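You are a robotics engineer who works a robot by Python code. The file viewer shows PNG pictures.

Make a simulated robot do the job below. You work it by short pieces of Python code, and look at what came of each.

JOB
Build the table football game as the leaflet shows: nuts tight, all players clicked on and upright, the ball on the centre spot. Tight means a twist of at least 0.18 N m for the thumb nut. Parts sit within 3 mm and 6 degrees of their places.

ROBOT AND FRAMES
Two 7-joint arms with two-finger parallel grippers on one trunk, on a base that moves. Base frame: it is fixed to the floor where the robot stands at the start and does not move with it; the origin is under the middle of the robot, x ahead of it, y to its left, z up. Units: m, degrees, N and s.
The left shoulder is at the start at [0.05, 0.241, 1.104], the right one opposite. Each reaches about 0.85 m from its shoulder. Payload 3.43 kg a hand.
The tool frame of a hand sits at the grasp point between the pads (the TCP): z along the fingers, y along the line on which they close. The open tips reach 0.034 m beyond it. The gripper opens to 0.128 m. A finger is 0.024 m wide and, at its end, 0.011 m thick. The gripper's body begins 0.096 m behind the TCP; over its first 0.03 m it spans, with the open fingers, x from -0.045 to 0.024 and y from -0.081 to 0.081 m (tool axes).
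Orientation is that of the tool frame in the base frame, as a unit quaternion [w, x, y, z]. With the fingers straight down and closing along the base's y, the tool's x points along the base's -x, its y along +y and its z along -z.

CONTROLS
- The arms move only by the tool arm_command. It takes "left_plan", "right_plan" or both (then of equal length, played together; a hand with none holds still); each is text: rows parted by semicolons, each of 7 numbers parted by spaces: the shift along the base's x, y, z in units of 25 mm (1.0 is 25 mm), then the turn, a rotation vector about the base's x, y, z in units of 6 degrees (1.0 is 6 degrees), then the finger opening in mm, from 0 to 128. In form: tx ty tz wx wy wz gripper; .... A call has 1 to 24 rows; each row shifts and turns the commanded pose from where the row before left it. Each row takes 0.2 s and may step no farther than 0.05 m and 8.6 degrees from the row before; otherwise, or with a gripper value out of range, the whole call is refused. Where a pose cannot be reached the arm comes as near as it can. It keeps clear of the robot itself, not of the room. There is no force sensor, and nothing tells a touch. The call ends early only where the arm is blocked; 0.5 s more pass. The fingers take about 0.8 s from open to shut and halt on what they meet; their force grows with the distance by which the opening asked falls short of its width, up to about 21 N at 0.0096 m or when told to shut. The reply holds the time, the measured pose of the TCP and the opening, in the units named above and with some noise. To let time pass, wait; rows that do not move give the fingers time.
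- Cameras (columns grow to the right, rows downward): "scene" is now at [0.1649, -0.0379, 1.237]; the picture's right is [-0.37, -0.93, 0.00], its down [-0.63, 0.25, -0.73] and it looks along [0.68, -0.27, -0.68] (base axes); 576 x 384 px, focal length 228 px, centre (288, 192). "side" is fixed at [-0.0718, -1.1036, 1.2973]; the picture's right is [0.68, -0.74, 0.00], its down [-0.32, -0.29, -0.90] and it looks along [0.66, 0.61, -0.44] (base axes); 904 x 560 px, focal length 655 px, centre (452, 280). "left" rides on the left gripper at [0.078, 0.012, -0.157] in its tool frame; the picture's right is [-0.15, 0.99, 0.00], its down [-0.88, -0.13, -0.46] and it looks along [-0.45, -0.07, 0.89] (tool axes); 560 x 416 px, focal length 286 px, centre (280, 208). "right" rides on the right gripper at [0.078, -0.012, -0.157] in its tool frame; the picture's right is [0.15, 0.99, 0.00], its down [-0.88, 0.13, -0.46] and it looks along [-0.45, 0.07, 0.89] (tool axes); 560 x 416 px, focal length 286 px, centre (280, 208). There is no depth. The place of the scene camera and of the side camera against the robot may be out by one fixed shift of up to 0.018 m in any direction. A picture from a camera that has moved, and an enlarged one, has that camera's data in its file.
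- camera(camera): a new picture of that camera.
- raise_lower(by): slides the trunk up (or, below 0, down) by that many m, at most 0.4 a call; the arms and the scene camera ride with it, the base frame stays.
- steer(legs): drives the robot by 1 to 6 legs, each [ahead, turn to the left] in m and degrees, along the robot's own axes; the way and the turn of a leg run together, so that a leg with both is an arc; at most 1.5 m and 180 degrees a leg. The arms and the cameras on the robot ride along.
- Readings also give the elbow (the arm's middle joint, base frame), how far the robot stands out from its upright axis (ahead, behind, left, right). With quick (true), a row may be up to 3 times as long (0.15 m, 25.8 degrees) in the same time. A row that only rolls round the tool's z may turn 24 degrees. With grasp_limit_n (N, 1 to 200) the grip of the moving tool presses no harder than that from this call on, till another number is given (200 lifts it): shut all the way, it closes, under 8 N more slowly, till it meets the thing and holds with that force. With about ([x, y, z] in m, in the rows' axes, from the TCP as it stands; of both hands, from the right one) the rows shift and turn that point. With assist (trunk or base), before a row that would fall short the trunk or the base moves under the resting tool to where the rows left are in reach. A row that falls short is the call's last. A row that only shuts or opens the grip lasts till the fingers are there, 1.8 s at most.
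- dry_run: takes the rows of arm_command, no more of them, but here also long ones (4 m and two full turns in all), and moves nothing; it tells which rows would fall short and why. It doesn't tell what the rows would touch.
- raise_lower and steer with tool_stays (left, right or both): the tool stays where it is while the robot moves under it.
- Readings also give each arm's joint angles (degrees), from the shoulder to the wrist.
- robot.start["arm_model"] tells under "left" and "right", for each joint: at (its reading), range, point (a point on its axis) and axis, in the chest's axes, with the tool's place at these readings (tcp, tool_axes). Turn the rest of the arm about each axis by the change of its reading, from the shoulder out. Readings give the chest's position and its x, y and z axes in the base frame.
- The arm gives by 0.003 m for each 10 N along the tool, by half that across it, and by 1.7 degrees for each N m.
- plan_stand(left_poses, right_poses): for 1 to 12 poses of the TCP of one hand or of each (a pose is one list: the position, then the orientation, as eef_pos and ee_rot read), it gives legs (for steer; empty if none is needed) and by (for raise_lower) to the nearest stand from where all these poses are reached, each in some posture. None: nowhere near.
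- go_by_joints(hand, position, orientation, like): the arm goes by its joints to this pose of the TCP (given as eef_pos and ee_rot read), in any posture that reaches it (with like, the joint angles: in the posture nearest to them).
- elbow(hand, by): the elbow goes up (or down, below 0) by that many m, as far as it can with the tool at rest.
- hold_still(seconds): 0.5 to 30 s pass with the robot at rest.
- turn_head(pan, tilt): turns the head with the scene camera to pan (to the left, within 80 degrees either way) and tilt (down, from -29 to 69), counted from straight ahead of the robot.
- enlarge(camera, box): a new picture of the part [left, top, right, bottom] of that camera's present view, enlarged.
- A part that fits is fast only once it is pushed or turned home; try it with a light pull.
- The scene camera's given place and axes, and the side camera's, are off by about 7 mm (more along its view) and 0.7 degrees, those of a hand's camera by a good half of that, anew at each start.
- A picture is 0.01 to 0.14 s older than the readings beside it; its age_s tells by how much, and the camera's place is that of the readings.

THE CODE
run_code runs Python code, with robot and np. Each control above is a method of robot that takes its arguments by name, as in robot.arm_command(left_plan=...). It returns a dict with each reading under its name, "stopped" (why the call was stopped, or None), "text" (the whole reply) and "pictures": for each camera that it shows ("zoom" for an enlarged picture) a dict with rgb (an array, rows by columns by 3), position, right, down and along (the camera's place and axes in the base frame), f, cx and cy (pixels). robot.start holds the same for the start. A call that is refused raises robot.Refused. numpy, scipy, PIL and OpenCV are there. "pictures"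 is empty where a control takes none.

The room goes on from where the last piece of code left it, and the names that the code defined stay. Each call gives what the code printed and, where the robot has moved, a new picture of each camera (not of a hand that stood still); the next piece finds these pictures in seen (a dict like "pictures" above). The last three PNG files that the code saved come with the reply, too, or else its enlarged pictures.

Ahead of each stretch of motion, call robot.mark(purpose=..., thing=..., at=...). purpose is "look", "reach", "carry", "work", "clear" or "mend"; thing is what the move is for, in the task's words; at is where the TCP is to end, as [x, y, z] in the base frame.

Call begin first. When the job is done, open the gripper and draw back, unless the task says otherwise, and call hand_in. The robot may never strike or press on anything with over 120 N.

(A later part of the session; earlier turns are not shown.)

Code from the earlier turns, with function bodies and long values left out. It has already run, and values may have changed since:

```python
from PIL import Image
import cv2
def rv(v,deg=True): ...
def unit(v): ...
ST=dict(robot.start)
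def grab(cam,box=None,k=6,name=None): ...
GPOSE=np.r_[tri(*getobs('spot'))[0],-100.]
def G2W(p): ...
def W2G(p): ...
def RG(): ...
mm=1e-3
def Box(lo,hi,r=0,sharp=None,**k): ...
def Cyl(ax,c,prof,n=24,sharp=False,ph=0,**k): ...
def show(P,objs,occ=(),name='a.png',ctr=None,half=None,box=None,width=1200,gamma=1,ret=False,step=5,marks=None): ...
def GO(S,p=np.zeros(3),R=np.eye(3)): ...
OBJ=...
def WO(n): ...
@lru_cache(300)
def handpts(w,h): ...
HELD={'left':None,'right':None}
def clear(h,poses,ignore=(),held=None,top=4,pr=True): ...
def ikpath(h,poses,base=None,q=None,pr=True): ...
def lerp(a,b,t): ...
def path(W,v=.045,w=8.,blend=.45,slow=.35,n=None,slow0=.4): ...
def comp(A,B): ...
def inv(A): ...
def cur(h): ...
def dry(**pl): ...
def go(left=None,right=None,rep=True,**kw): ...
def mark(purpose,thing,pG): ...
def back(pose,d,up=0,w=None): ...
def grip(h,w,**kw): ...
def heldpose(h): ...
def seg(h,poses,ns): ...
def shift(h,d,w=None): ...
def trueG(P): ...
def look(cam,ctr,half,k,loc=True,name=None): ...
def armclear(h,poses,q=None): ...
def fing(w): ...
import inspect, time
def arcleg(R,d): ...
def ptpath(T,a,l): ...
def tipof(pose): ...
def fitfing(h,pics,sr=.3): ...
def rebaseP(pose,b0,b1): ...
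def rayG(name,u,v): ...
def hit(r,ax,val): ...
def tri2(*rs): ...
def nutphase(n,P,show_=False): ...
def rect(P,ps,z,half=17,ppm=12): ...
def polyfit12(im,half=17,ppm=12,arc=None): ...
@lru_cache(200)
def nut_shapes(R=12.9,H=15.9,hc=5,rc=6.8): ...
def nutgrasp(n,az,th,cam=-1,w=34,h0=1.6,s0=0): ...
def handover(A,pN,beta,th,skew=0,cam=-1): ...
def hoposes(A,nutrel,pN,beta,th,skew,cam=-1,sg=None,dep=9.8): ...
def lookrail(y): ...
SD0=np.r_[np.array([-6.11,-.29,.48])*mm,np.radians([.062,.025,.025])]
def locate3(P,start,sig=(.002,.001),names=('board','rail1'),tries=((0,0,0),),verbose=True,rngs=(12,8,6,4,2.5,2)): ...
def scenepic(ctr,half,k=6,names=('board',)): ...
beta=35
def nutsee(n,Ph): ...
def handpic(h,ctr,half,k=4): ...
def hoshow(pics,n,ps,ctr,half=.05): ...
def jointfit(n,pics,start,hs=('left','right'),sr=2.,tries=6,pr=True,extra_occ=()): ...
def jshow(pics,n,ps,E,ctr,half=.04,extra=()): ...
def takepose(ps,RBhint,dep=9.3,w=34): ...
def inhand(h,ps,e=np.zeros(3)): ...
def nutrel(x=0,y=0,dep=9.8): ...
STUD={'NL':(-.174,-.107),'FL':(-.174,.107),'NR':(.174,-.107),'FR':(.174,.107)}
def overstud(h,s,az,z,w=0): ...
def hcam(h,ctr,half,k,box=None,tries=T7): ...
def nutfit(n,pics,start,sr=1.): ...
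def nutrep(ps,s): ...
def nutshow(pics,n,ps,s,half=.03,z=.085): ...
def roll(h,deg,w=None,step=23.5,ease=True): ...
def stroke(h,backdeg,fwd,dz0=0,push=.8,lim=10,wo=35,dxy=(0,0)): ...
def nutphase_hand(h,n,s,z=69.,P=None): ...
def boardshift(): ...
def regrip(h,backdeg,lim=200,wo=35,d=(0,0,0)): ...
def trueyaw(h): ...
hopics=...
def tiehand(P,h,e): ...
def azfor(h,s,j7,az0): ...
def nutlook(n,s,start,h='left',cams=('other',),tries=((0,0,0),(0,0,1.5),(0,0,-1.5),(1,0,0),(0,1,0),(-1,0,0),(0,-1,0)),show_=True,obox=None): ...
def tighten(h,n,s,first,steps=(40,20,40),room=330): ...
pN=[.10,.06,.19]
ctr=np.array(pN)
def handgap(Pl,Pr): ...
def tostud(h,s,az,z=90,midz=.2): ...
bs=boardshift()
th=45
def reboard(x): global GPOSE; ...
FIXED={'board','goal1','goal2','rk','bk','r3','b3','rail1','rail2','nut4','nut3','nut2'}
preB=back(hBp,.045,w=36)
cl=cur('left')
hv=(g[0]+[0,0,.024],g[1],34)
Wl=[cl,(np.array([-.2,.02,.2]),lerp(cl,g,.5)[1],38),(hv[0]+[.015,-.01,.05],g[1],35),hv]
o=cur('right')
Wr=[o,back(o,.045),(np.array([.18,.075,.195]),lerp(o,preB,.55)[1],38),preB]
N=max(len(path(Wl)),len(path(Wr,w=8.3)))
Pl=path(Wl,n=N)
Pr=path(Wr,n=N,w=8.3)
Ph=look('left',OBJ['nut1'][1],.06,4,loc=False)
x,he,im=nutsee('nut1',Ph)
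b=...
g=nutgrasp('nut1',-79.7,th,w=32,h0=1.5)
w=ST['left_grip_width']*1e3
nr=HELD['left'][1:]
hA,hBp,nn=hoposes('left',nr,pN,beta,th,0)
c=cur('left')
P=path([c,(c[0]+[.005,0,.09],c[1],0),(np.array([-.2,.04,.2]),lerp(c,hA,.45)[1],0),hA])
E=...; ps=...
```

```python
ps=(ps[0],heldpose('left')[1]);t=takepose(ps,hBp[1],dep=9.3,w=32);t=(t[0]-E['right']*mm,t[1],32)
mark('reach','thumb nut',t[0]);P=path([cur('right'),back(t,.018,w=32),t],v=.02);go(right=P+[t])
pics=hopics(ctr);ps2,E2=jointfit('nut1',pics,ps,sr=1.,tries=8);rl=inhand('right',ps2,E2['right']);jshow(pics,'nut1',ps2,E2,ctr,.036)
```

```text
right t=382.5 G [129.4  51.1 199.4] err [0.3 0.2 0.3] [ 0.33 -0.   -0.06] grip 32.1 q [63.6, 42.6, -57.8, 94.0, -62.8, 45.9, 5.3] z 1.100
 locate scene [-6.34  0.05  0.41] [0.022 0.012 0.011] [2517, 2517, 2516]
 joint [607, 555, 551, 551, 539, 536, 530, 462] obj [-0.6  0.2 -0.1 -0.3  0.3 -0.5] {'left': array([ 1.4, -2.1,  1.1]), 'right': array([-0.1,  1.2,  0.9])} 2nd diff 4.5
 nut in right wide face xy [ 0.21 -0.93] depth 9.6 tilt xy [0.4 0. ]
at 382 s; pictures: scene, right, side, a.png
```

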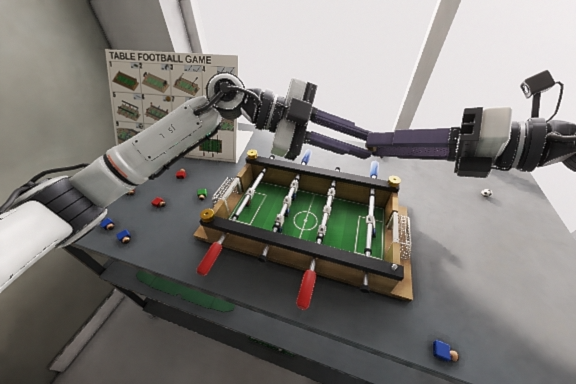

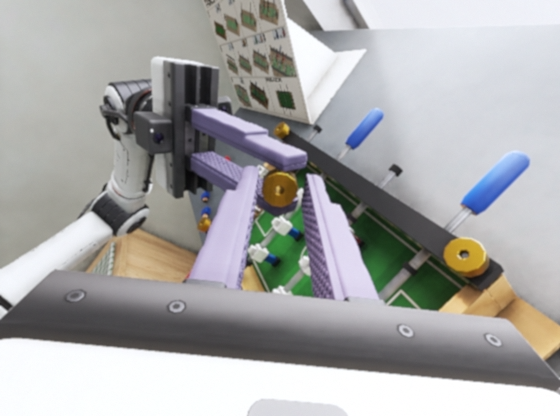

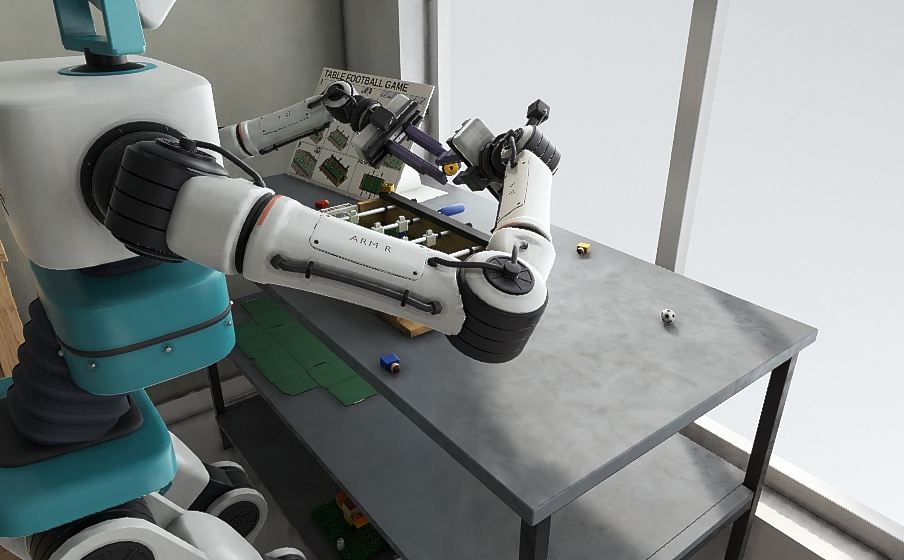

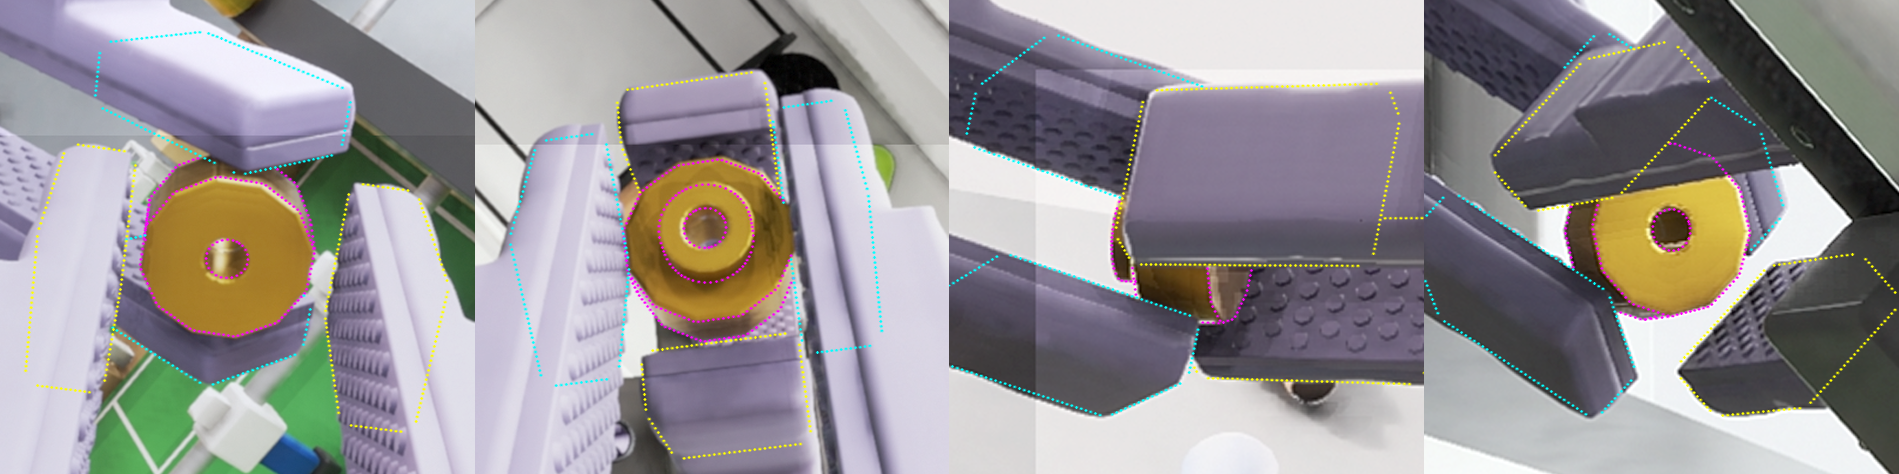

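```python
c=cur('right');p=(c[0]+c[1]@np.array([.15,-.8,0])*mm,c[1],32);go(right=[p],rep=False);grip('right',0,grasp_limit_n=5);grip('right',0,grasp_limit_n=12);w=ST['right_grip_width']*1e3
assert 24<w<26.5
HELD['left']=None;HELD['right']=('nut1',*nutrel(.05,0,9.6));OBJ['nut1'][1:]=heldpose('right')
az=azfor('right','NR',-160,300);print(az)
Pr,hv=tostud('right','NR',az,midz=.185);print(len(Pr));clear('right',Pr);ikpath('right',Pr)
cl=cur('left');o=(cl[0],cl[1],42);Pl=path([o,(cl[0]+.07*unit(-cl[1][:,2]*.8+cur('right')[1][:,2]*.5),cl[1],42)],n=5);handgap(Pl,Pr)
ok=dry(right=Pr,left=Pl+[Pl[-1]]*(len(Pr)-len(Pl)))
Image.fromarray(np.zeros((8,8,3),np.uint8)).save('a.png')
```

```text
right t=384.1 G [129.1  51.4 200. ] err [0.2 0.8 0.2] [ 0.33 -0.   -0.06] grip 25.0 q [63.8, 42.5, -57.9, 94.1, -62.9, 45.8, 5.6] z 1.100
 right t=384.9 G [129.   51.5 199.9] err [0.2 0.9 0.1] [ 0.33 -0.   -0.06] grip 24.5 q [63.8, 42.5, -57.9, 94.1, -62.9, 45.8, 5.5] z 1.100
1021.0041257125847
roll 187.21073489607556
26
 clear right ['held-board 9@25', 'fing-board 16@25', 'held-rail2 21@25', 'fing-rail2 28@25']
 ik right maxerr 0.0@25 end [ 101.   29.  -90.  111.  -79.   91. -129.] min j4 94 j7 -129..4 j6 49..94
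 hand gap [ 34  52  67  79  90  93  96  98 101 104 108 112 117 123 130 137 140 141 135 132 131 135 139 143 147 150]
 dry: every row is in reach
at 385 s; pictures: scene, right, side, a.png
```

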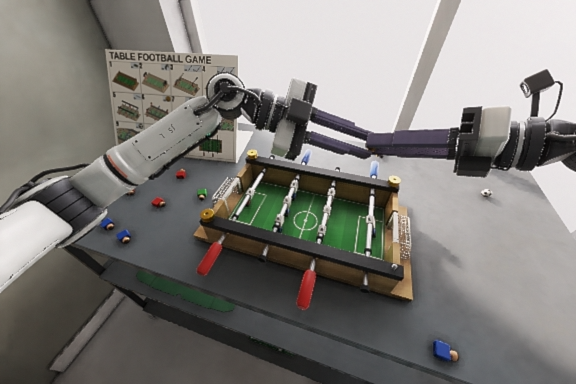

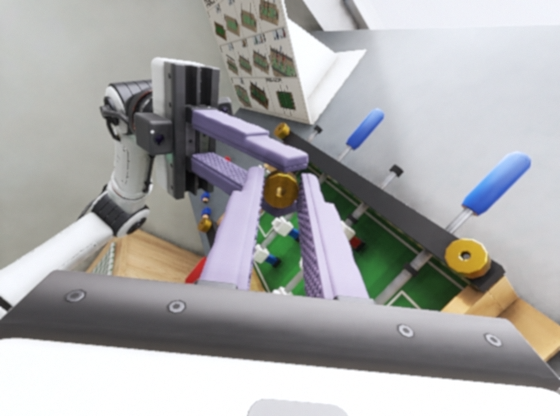

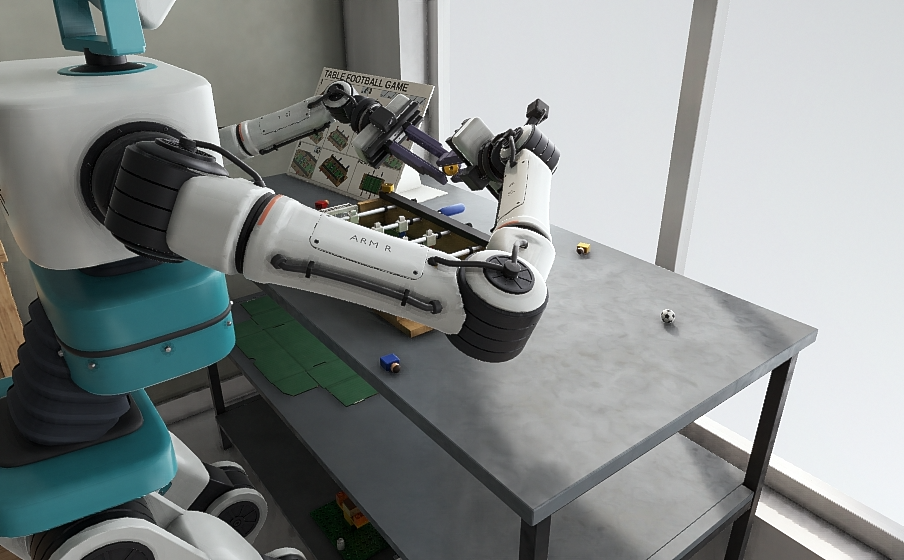

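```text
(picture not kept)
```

```python
Pr,hv=tostud('right','NR',332,midz=.185);print(len(Pr));clear('right',Pr);ikpath('right',Pr);handgap(Pl,Pr)
if dry(right=Pr,left=Pl+[Pl[-1]]*(len(Pr)-len(Pl))):
    mark('carry','thumb nut',hv[0]);grip('left',42);go(right=Pr+[hv],left=Pl)
    ps,d,pics=nutlook('nut1','NR',heldpose('right'),h='right',cams=('other','side'),obox=[0,0,340,300])
```

```text
roll 218.2066091834909
30
 clear right ['held-board 9@29', 'fing-board 16@29', 'held-rail2 21@29', 'fing-rail2 28@29']
 ik right maxerr 0.0@29 end [ 100.   29.  -89.  111.  -80.   92. -160.] min j4 93 j7 -160..4 j6 49..95
 hand gap [ 34  52  67  79  89  91  93  95  96  98 100 104 108 113 119 125 130 133 135 137 139 140 143 147 155 164 165 160 154 150]
 dry: every row is in reach
 left t=385.7 G [ 67.8  56.3 193.9] err [ 0.3 -1.7  1.1] [-0.2   0.07  0.08] grip 41.2 q [55.8, 36.8, -45.9, 92.6, -72.7, 53.1, 98.9] z 1.100
 left t=392.6 G [ -3.4  52.6 199.4] err [-1.3 -1.6  1.1] [-0.14  0.05 -0.01] grip 41.2 q [52.5, 44.4, -40.3, 91.6, -64.6, 59.0, 91.2] z 1.104
 right t=392.6 G [ 175.  -104.9  130.5] err [1.  2.1 0.2] [-0.16  0.03  0.16] grip 24.5 q [89.8, 27.6, -78.8, 110.1, -86.2, 100.6, -159.4] z 1.104
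 locate scene [-6.47 -0.02  0.37] [ 0.027 -0.003  0.008] [2220, 2219, 2218]
 locate right [ 0.46 -1.9   0.44] [ 0.161  0.154 -0.002] [737, 736, 735]
 locate left [-2.65  1.35  2.91] [ 0.099 -0.107  0.17 ] [628, 629, 648, 651, 631]
 locate side [-0.88 -0.26 -0.1 ] [-0.011 -0.025 -0.03 ] [1769]
 scores [286, 265, 233, 207, 172, 148, 108] spread [0.  0.1 0.6 1.1 2.1 3.4 3.9]
 nut collar: dx,dy [0.7 2.2] z 90.70 tilt [-0.  -0.1]
at 393 s; pictures: scene, right, left, side, a.png
```

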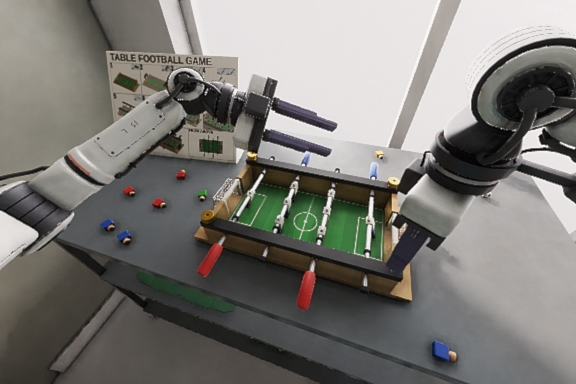

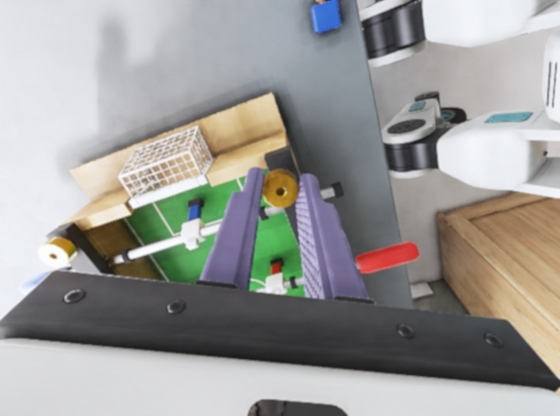

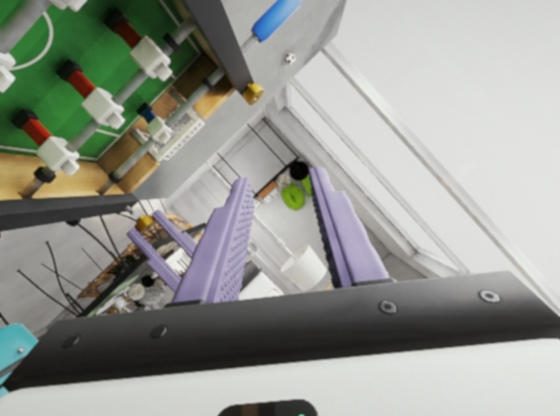

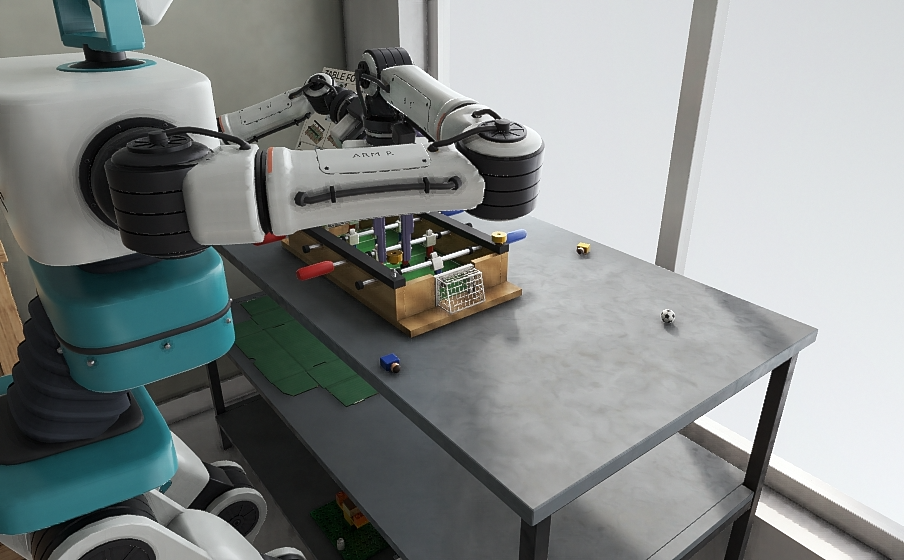

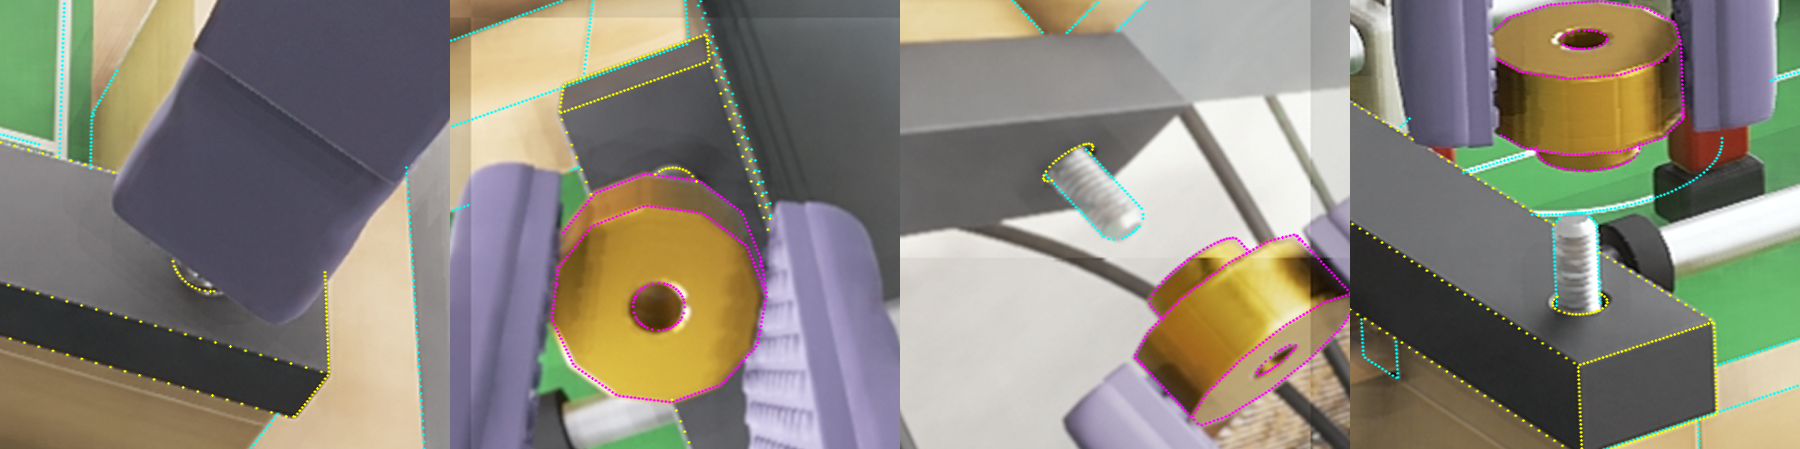

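```python
p1=shift('right',[-d[0],-d[1],-6]);p2=shift('right',[-d[0],-d[1],78-d[2]]);go(right=seg('right',[p1,p2,p2],[2,3,1]))
ps,d,pics=nutlook('nut1','NR',(np.array([*STUD['NR'],.0785]),ps[1]),h='right',cams=('side',),tries=((0,0,0),(0,0,1.5),(0,0,-1.5),(0,0,2.5)))
```

```text
right t=394.0 G [ 174.8 -107.4  119.5] err [1.5 1.8 1.9] [ 0.07 -0.09  0.11] grip 24.5 q [88.7, 27.8, -79.6, 111.1, -87.5, 99.7, -158.7] z 1.104
 locate scene [-6.39  0.02  0.38] [0.025 0.004 0.006] [2198, 2196, 2197]
 locate right [ 0.84 -0.83  0.61] [0.291 0.129 0.015] [732, 734, 733]
 locate side [-0.93 -0.2  -0.08] [-0.013 -0.026 -0.033] [1687]
 scores [168, 168, 167, 167] spread [0.  0.  0.1 0. ]
 nut collar: dx,dy [-0.32 -0.33] z 79.58 tilt [ 0.6 -0.2]
at 394 s; pictures: scene, right, side, a.png
```

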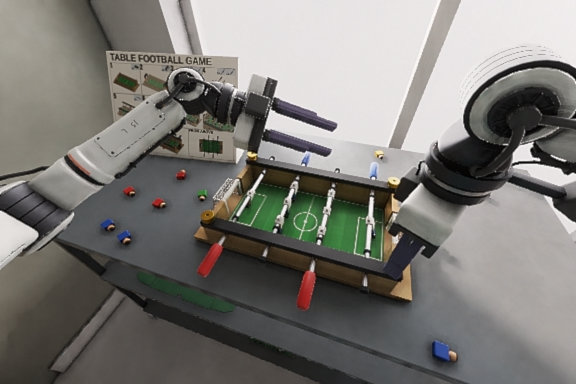

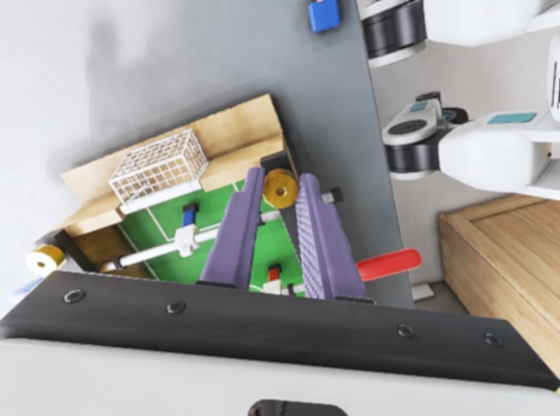

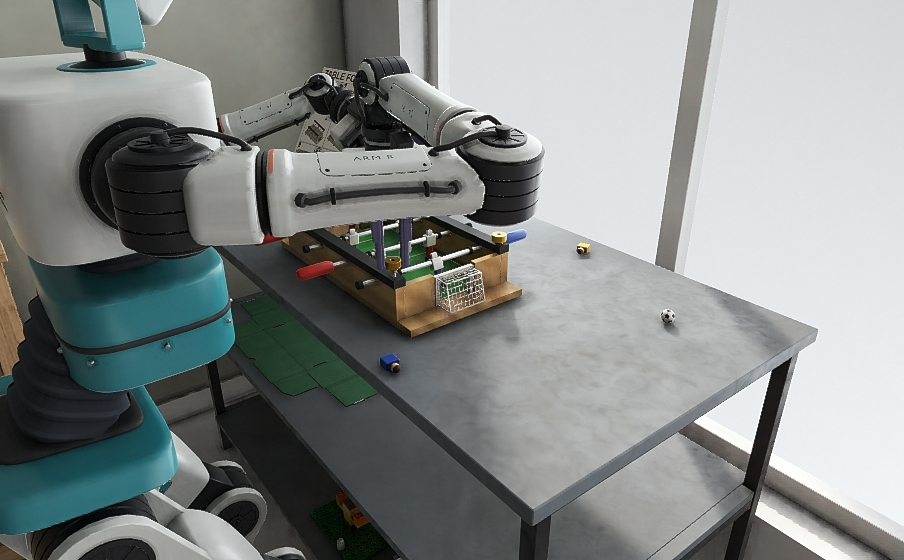

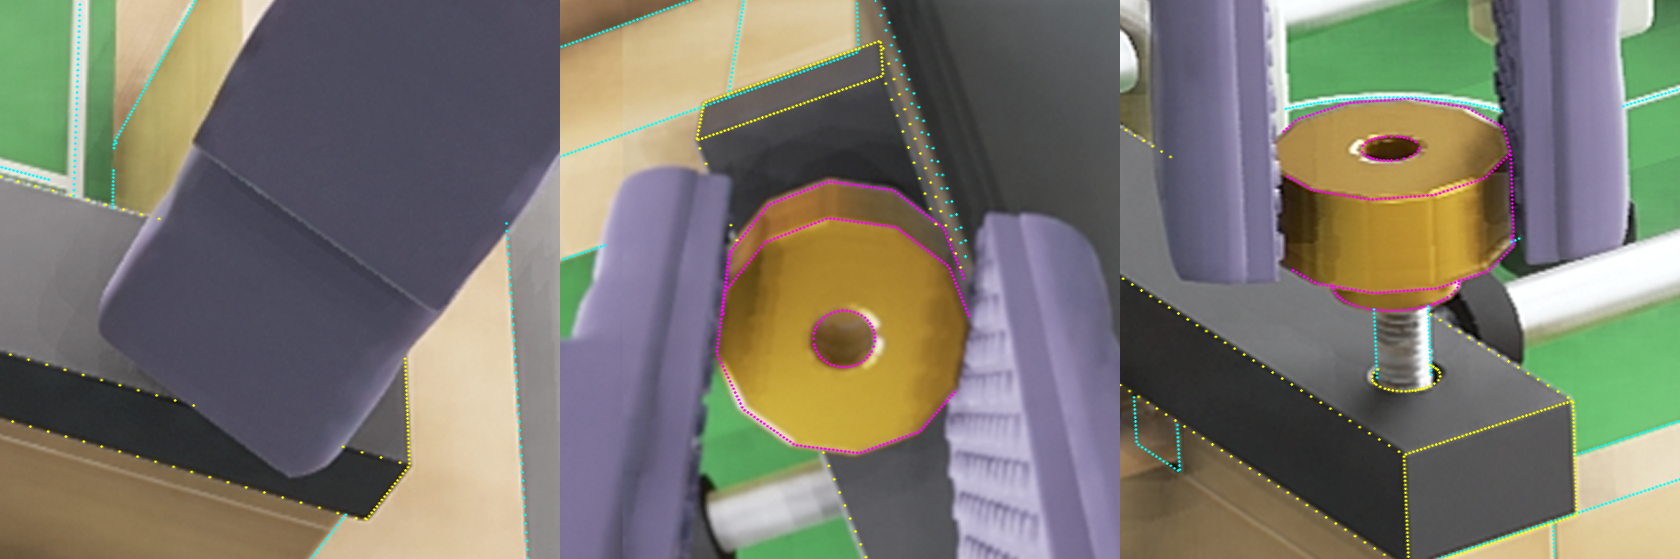

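```python
p1=shift('right',[.4,.4,0]);p2=shift('right',[.4,.4,-2.5]);go(right=seg('right',[p1,p2,p2],[1,2,1]))
ps,d,pics=nutlook('nut1','NR',(np.array([*STUD['NR'],.077]),ps[1]),h='right',cams=('side',),tries=((0,0,0),(0,0,1.5),(0,0,-1.5),(0,0,2.5)))
```

```text
right t=394.8 G [ 174.7 -107.   116.9] err [1.1 1.8 1.8] [-0.   -0.    0.11] grip 24.5 q [88.4, 27.9, -79.7, 111.1, -87.7, 99.5, -158.9] z 1.104
 locate scene [-6.5   0.    0.37] [ 0.025 -0.001  0.006] [2180, 2180, 2181]
 locate right [ 0.53 -1.36 -0.01] [0.207 0.12  0.065] [750, 751, 751]
 locate side [-0.9  -0.22 -0.08] [-0.013 -0.026 -0.032] [1670]
 scores [177, 176, 175, 152] spread [0.  0.  0.  2.8]
 nut collar: dx,dy [ 0.61 -0.17] z 77.39 tilt [-0.2  0.1]
at 395 s; pictures: scene, side, a.png
```

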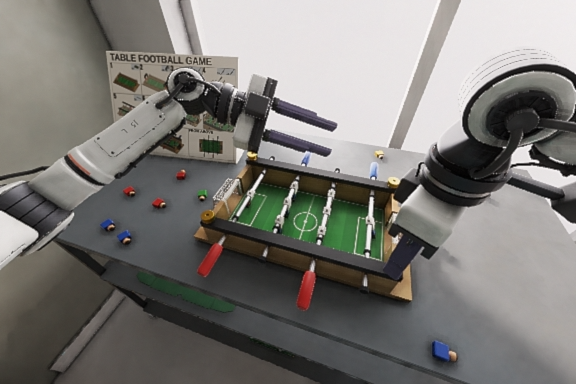

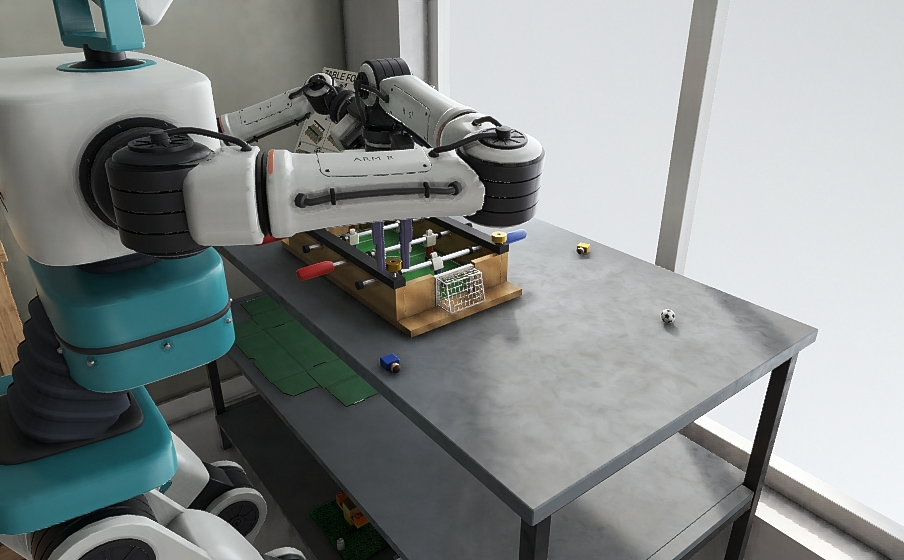

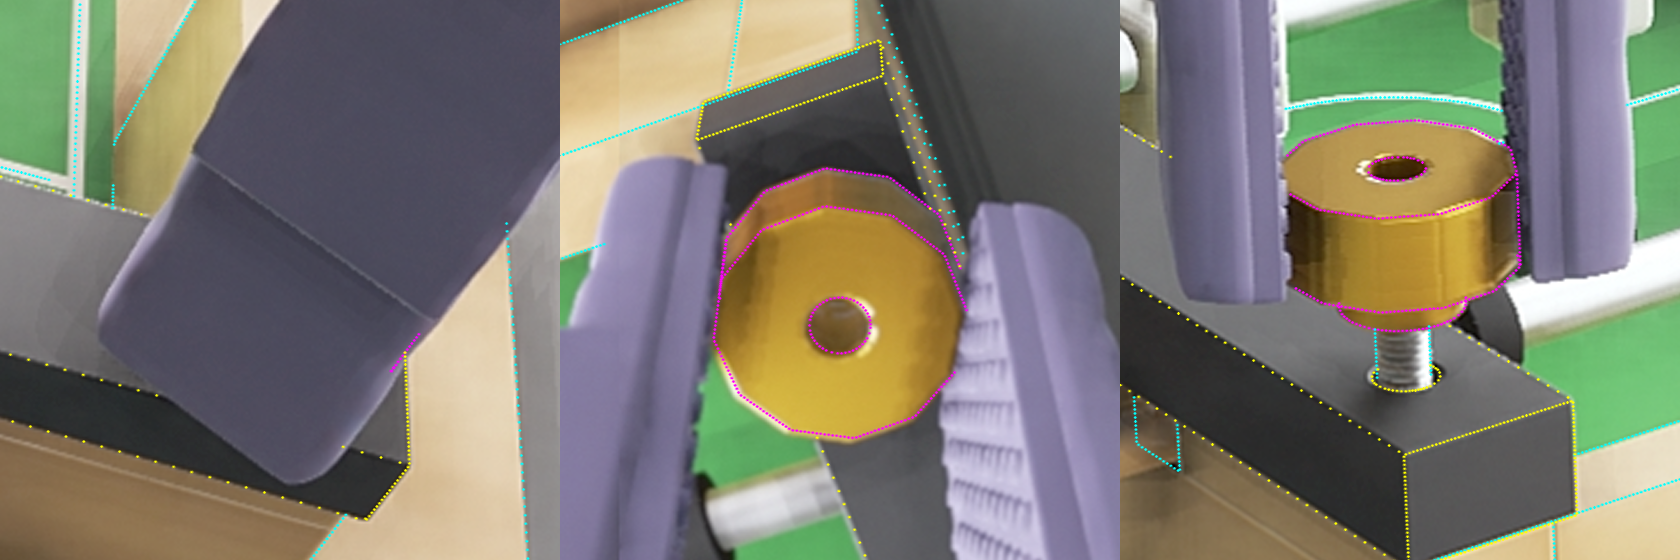

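```python
p=shift('right',[-.35,.1,71.4-d[2]]);go(right=seg('right',[p],[3]),rep=False)
mark('work','thumb nut',p[0]);go(right=roll('right',323))
ps,d,pics=nutlook('nut1','NR',(np.array([*STUD['NR'],.072]),rv([0,0,-323])@ps[1]),h='right',cams=('side',),tries=((0,0,0),(0,0,1),(0,0,-1)));bs=boardshift()
```

```text
right t=399.0 G [ 173.9 -107.   111.5] err [0.6 1.6 2.3] [ 0.53 -0.24 -0.07] grip 24.5 q [90.2, 28.2, -83.1, 111.7, -87.7, 96.6, 164.5] z 1.106
 locate scene [-6.4   0.07  0.31] [0.02  0.    0.021] [2206, 2206, 2205]
 locate right [ 2.88 -1.8   0.23] [0.265 0.197 0.924] [1052, 1056, 1050]
 locate side [-0.77 -0.36 -0.14] [-0.01  -0.028 -0.023] [1695]
 scores [170, 170, 169] spread [0.  0.1 0. ]
 nut collar: dx,dy [-0.13  0.05] z 72.02 tilt [0.4 0.6]
 board shift (side cam) [ 0.02 -0.05 -0.01] 1298
at 399 s; pictures: scene, right, side, a.png
```

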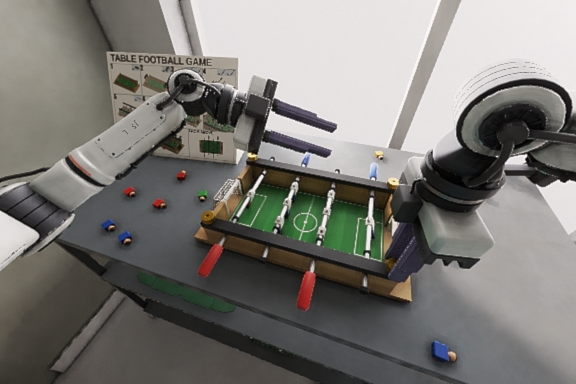

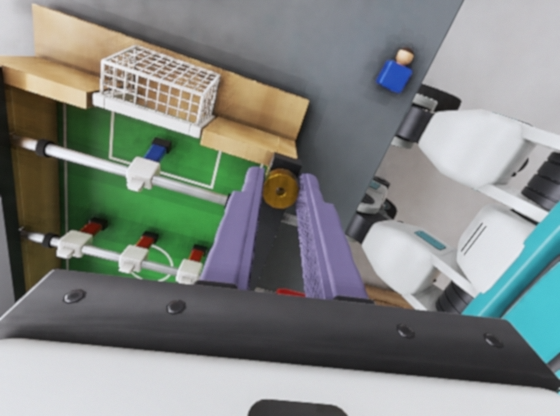

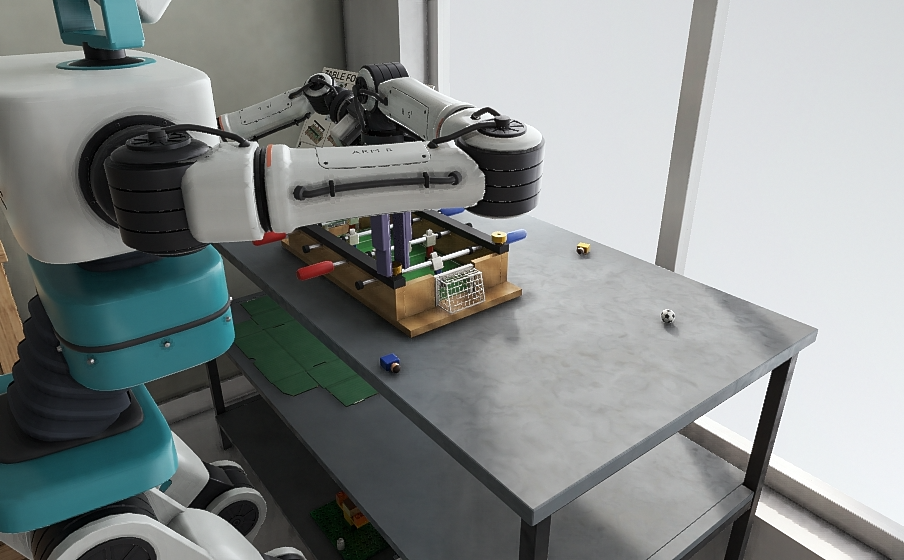

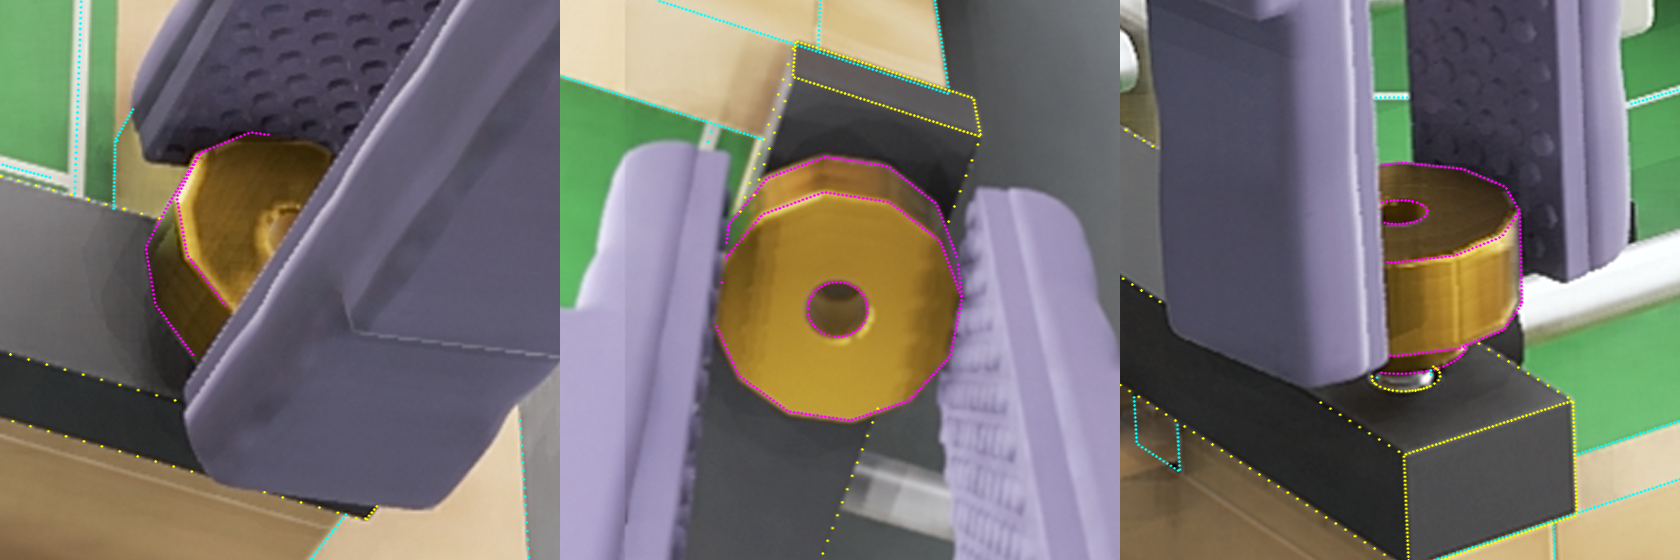

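```python
stroke('right',330,330,dz0=0,push=1.0,lim=10);stroke('right',330,330,dz0=0,push=.9,lim=10);stroke('right',330,330,dz0=0,push=.8,lim=10)
ps,d,pics=nutlook('nut1','NR',(np.array([*STUD['NR'],.0693]),ps[1]),h='right',cams=('side',),tries=((0,0,0),(0,0,1),(0,0,-1)));bs=boardshift()
```

```text
right t=409.4 G [ 174.5 -106.7  109.2] err [1.2 1.9 1. ] [0.16 0.03 0.01] grip 24.8 q [87.9, 28.0, -80.7, 111.6, -88.9, 98.5, 164.3] z 1.105
 regrip width 24.8
 right t=419.3 G [ 174.  -106.8  108.4] err [0.7 1.9 1.1] [0.16 0.03 0.09] grip 24.9 q [86.9, 27.9, -80.0, 111.6, -89.7, 99.0, 164.2] z 1.106
 regrip width 24.9
 right t=428.9 G [ 175.7 -105.9  108.3] err [2.4 2.8 1.8] [ 0.35 -0.11 -0.07] grip 24.8 q [86.3, 28.1, -79.9, 111.8, -90.2, 99.0, 164.2] z 1.108
 regrip width 24.8
 locate scene [-6.18 -0.01  0.24] [0.019 0.009 0.03 ] [2211, 2211, 2211]
 locate right [ 1.47 -2.11  0.95] [0.185 0.223 0.441] [1041, 1044, 1037]
 locate side [-0.63 -0.39 -0.07] [-0.014 -0.026 -0.019] [1520]
 scores [168, 167, 167] spread [0. 0. 0.]
 nut collar: dx,dy [-0.2   0.05] z 69.32 tilt [0.6 0.7]
 board shift (side cam) [ 0.02 -0.09 -0.02] 1278
at 429 s; pictures: scene, right, side, a.png
```

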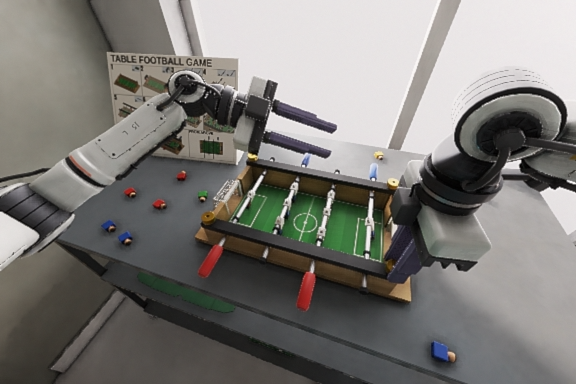

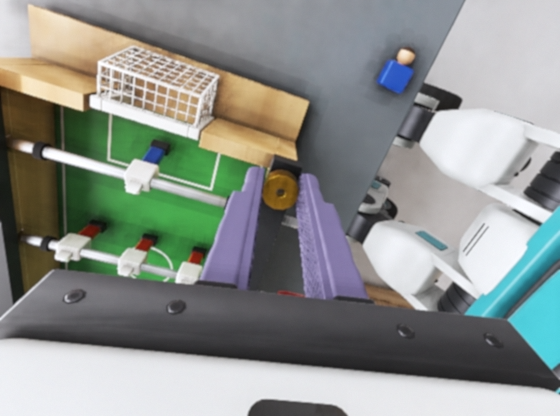

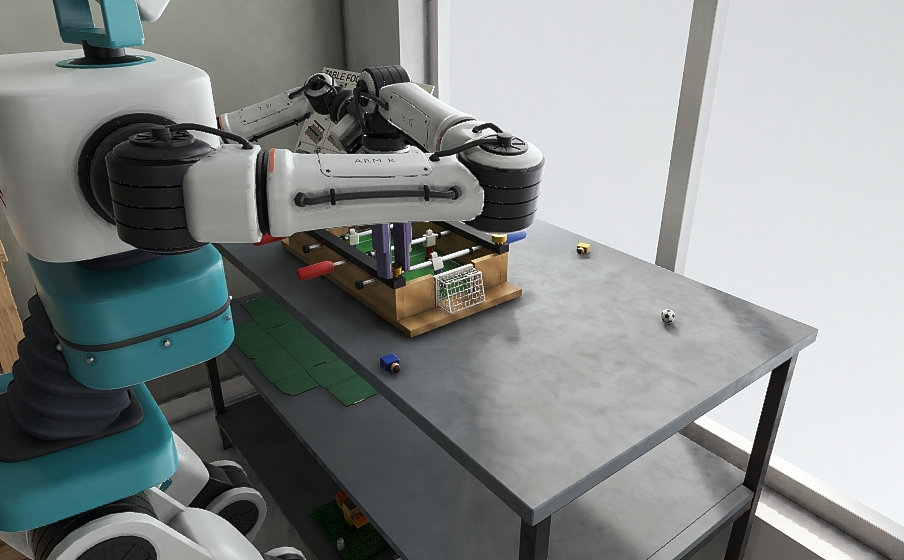

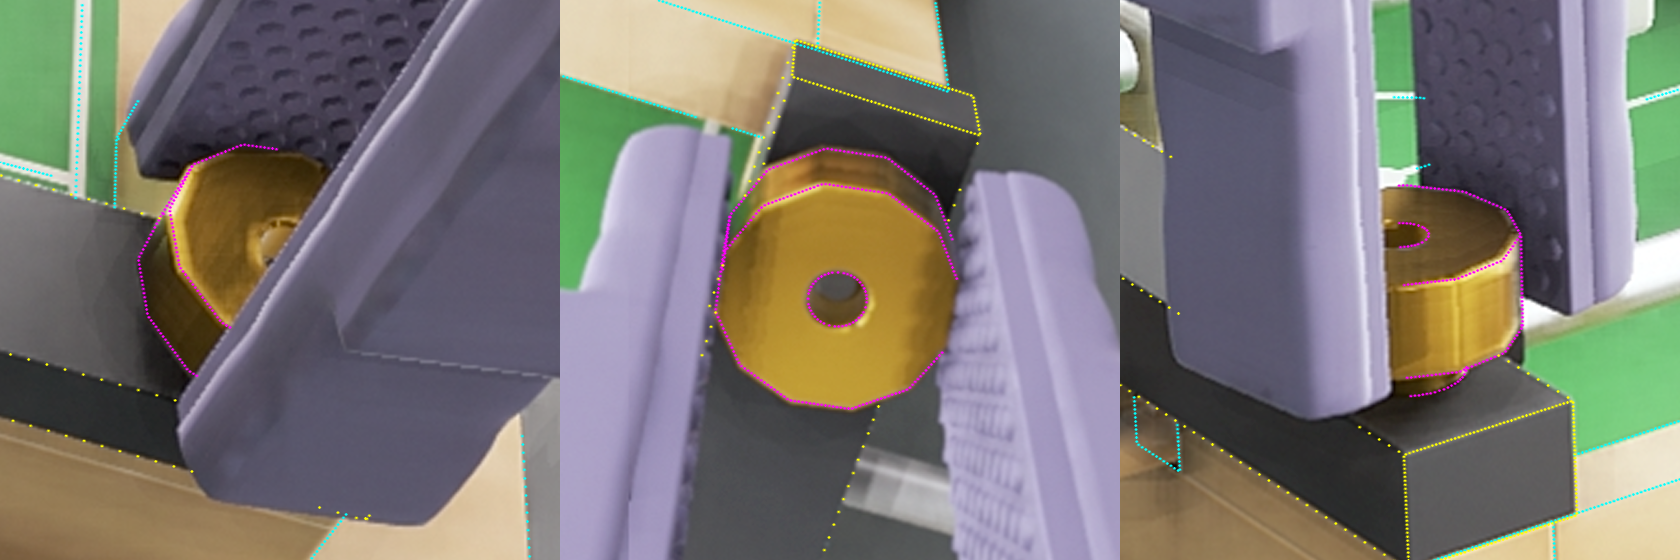

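```python
regrip('right',330,d=(0,0,-.4));i1,rp=tighten('right','nut1','NR',275);i2,rp=tighten('right','nut1','NR',45)
Image.fromarray(np.hstack(i1+i2)).save('a.png')
```

```text
right t=434.0 G [ 175.4 -106.   108. ] err [2.  2.7 1.9] [-0.07  0.09  0.55] grip 24.9 q [85.4, 27.9, -79.5, 111.4, -90.6, 99.2, -166.4] z 1.111
 right t=437.0 G [ 174.1 -108.2  107.7] err [0.8 0.5 1.6] [0.26 0.2  0.53] grip 25.1 q [86.3, 28.1, -79.5, 111.8, -90.1, 99.1, 108.7] z 1.104
 locate right [ 2.78 -1.46 -0.62] [0.153 0.231 0.346] [976, 978]
 hand az 65.0 lag 1.01 | nut vertex 29, flats ahead of fingers (ccw) 9.0 grip 25.1 read yaw err 0.53 [13.1   0.    0.25]
 right t=437.8 G [ 174.5 -106.8  107.5] err [1.2 1.8 1.4] [ 0.31  0.08 -0.18] grip 24.6 q [86.2, 28.1, -79.3, 111.8, -90.2, 99.4, 154.4] z 1.104
 locate right [ 2.23 -0.45 -0.35] [0.126 0.303 0.273] [879, 885]
 hand az 19.1 lag 0.12 | nut vertex 29, flats ahead of fingers (ccw) -5.1 grip 24.6 read yaw err -0.18 [13.1  -0.25  0.25]
at 438 s; pictures: scene, right, side, a.png
```

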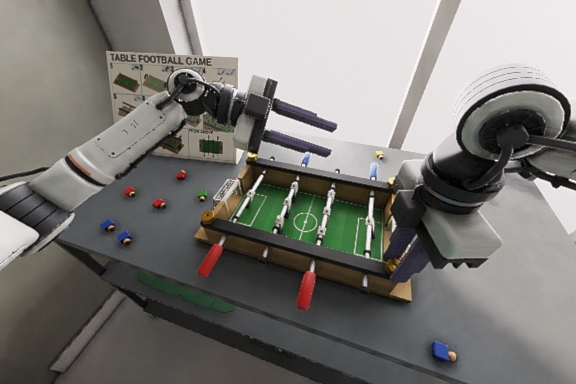

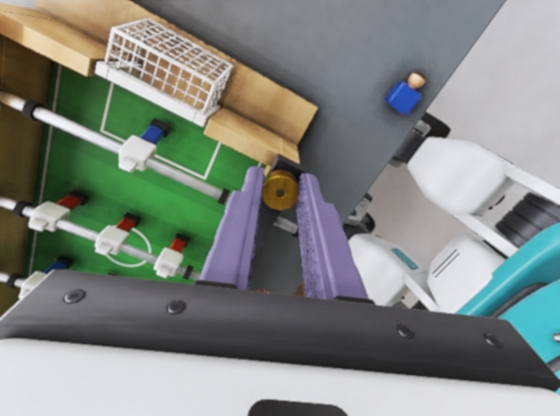

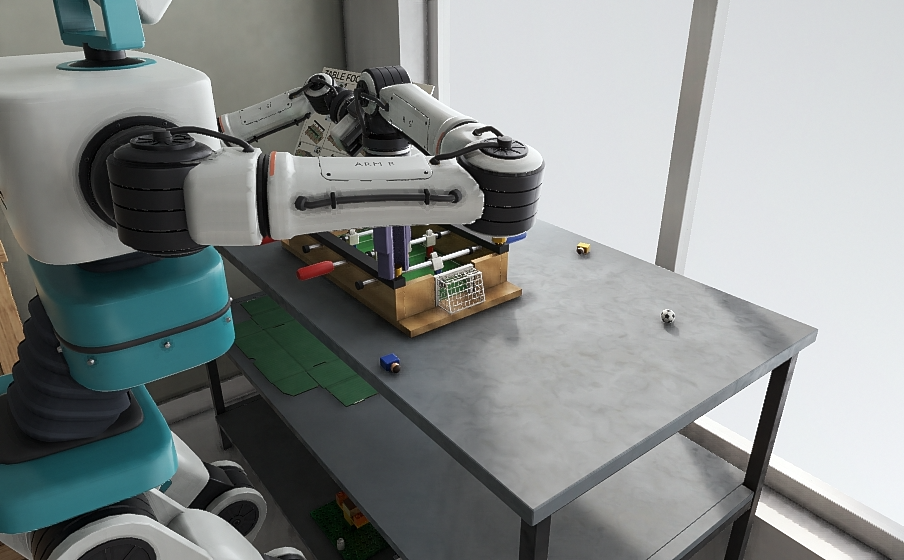

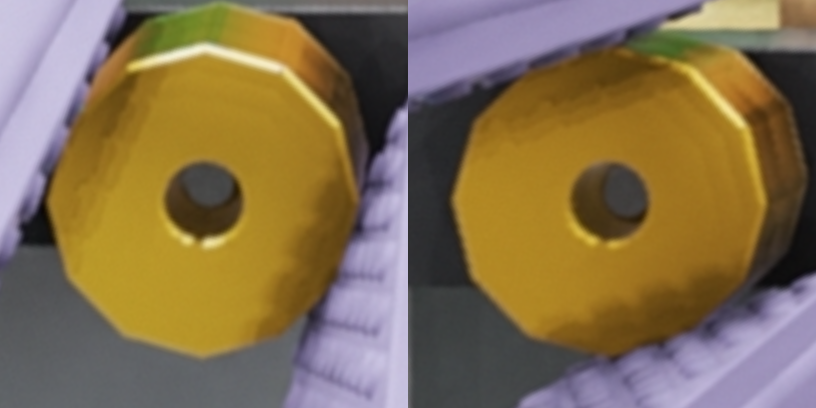

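```python
mark('clear','thumb nut',cur('right')[0]+[0,0,.05]);c=cur('right');go(right=[(c[0],c[1],38)])
HELD['right']=None;OBJ['nut1'][1:]=[np.array([*STUD['NR'],.06865]),rv([0,0,29])];FIXED.add('nut1')
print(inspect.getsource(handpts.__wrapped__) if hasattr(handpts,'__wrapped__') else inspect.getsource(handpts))
Pa=grab('scene',[140,55,350,175],6);Pa['d']=SD0*[1,0,1,1,0,0]
Pb=grab('scene',[370,50,576,290],6);Pb['d']=Pa['d']
def HM(w,h):
    s_=1 if h=='left' else -1
    return [Box([-24,-66,-108],[24,66,-96]),Box([-24,-63,-145],[24,63,-108]),Box([-48,-16,-165],[-24,16,-125]),Cyl(2,[0,0,0],[(-200,42),(-145,42)],sharp=True),Box([63,s_*12-17,-190],[103,s_*12+17,-152])]+fing(w)
show(Pa,[GO(HM(41,'left'),*cur('left')[:2])],[],name='a.png',width=1300,gamma=.8);show(Pb,[GO(HM(38,'right'),*cur('right')[:2])],[],name='b.png',width=900,gamma=.8)
```

```text
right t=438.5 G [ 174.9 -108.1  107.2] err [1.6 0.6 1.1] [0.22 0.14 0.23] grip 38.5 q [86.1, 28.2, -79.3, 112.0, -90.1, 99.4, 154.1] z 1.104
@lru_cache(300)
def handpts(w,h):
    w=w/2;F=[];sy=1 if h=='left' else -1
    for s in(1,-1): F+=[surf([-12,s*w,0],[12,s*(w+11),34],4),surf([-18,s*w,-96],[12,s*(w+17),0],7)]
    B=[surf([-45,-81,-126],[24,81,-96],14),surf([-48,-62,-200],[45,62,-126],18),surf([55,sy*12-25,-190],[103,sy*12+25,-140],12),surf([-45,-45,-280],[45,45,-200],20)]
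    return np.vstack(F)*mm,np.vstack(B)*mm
at 439 s; pictures: scene, right, side, a.png, b.png
```

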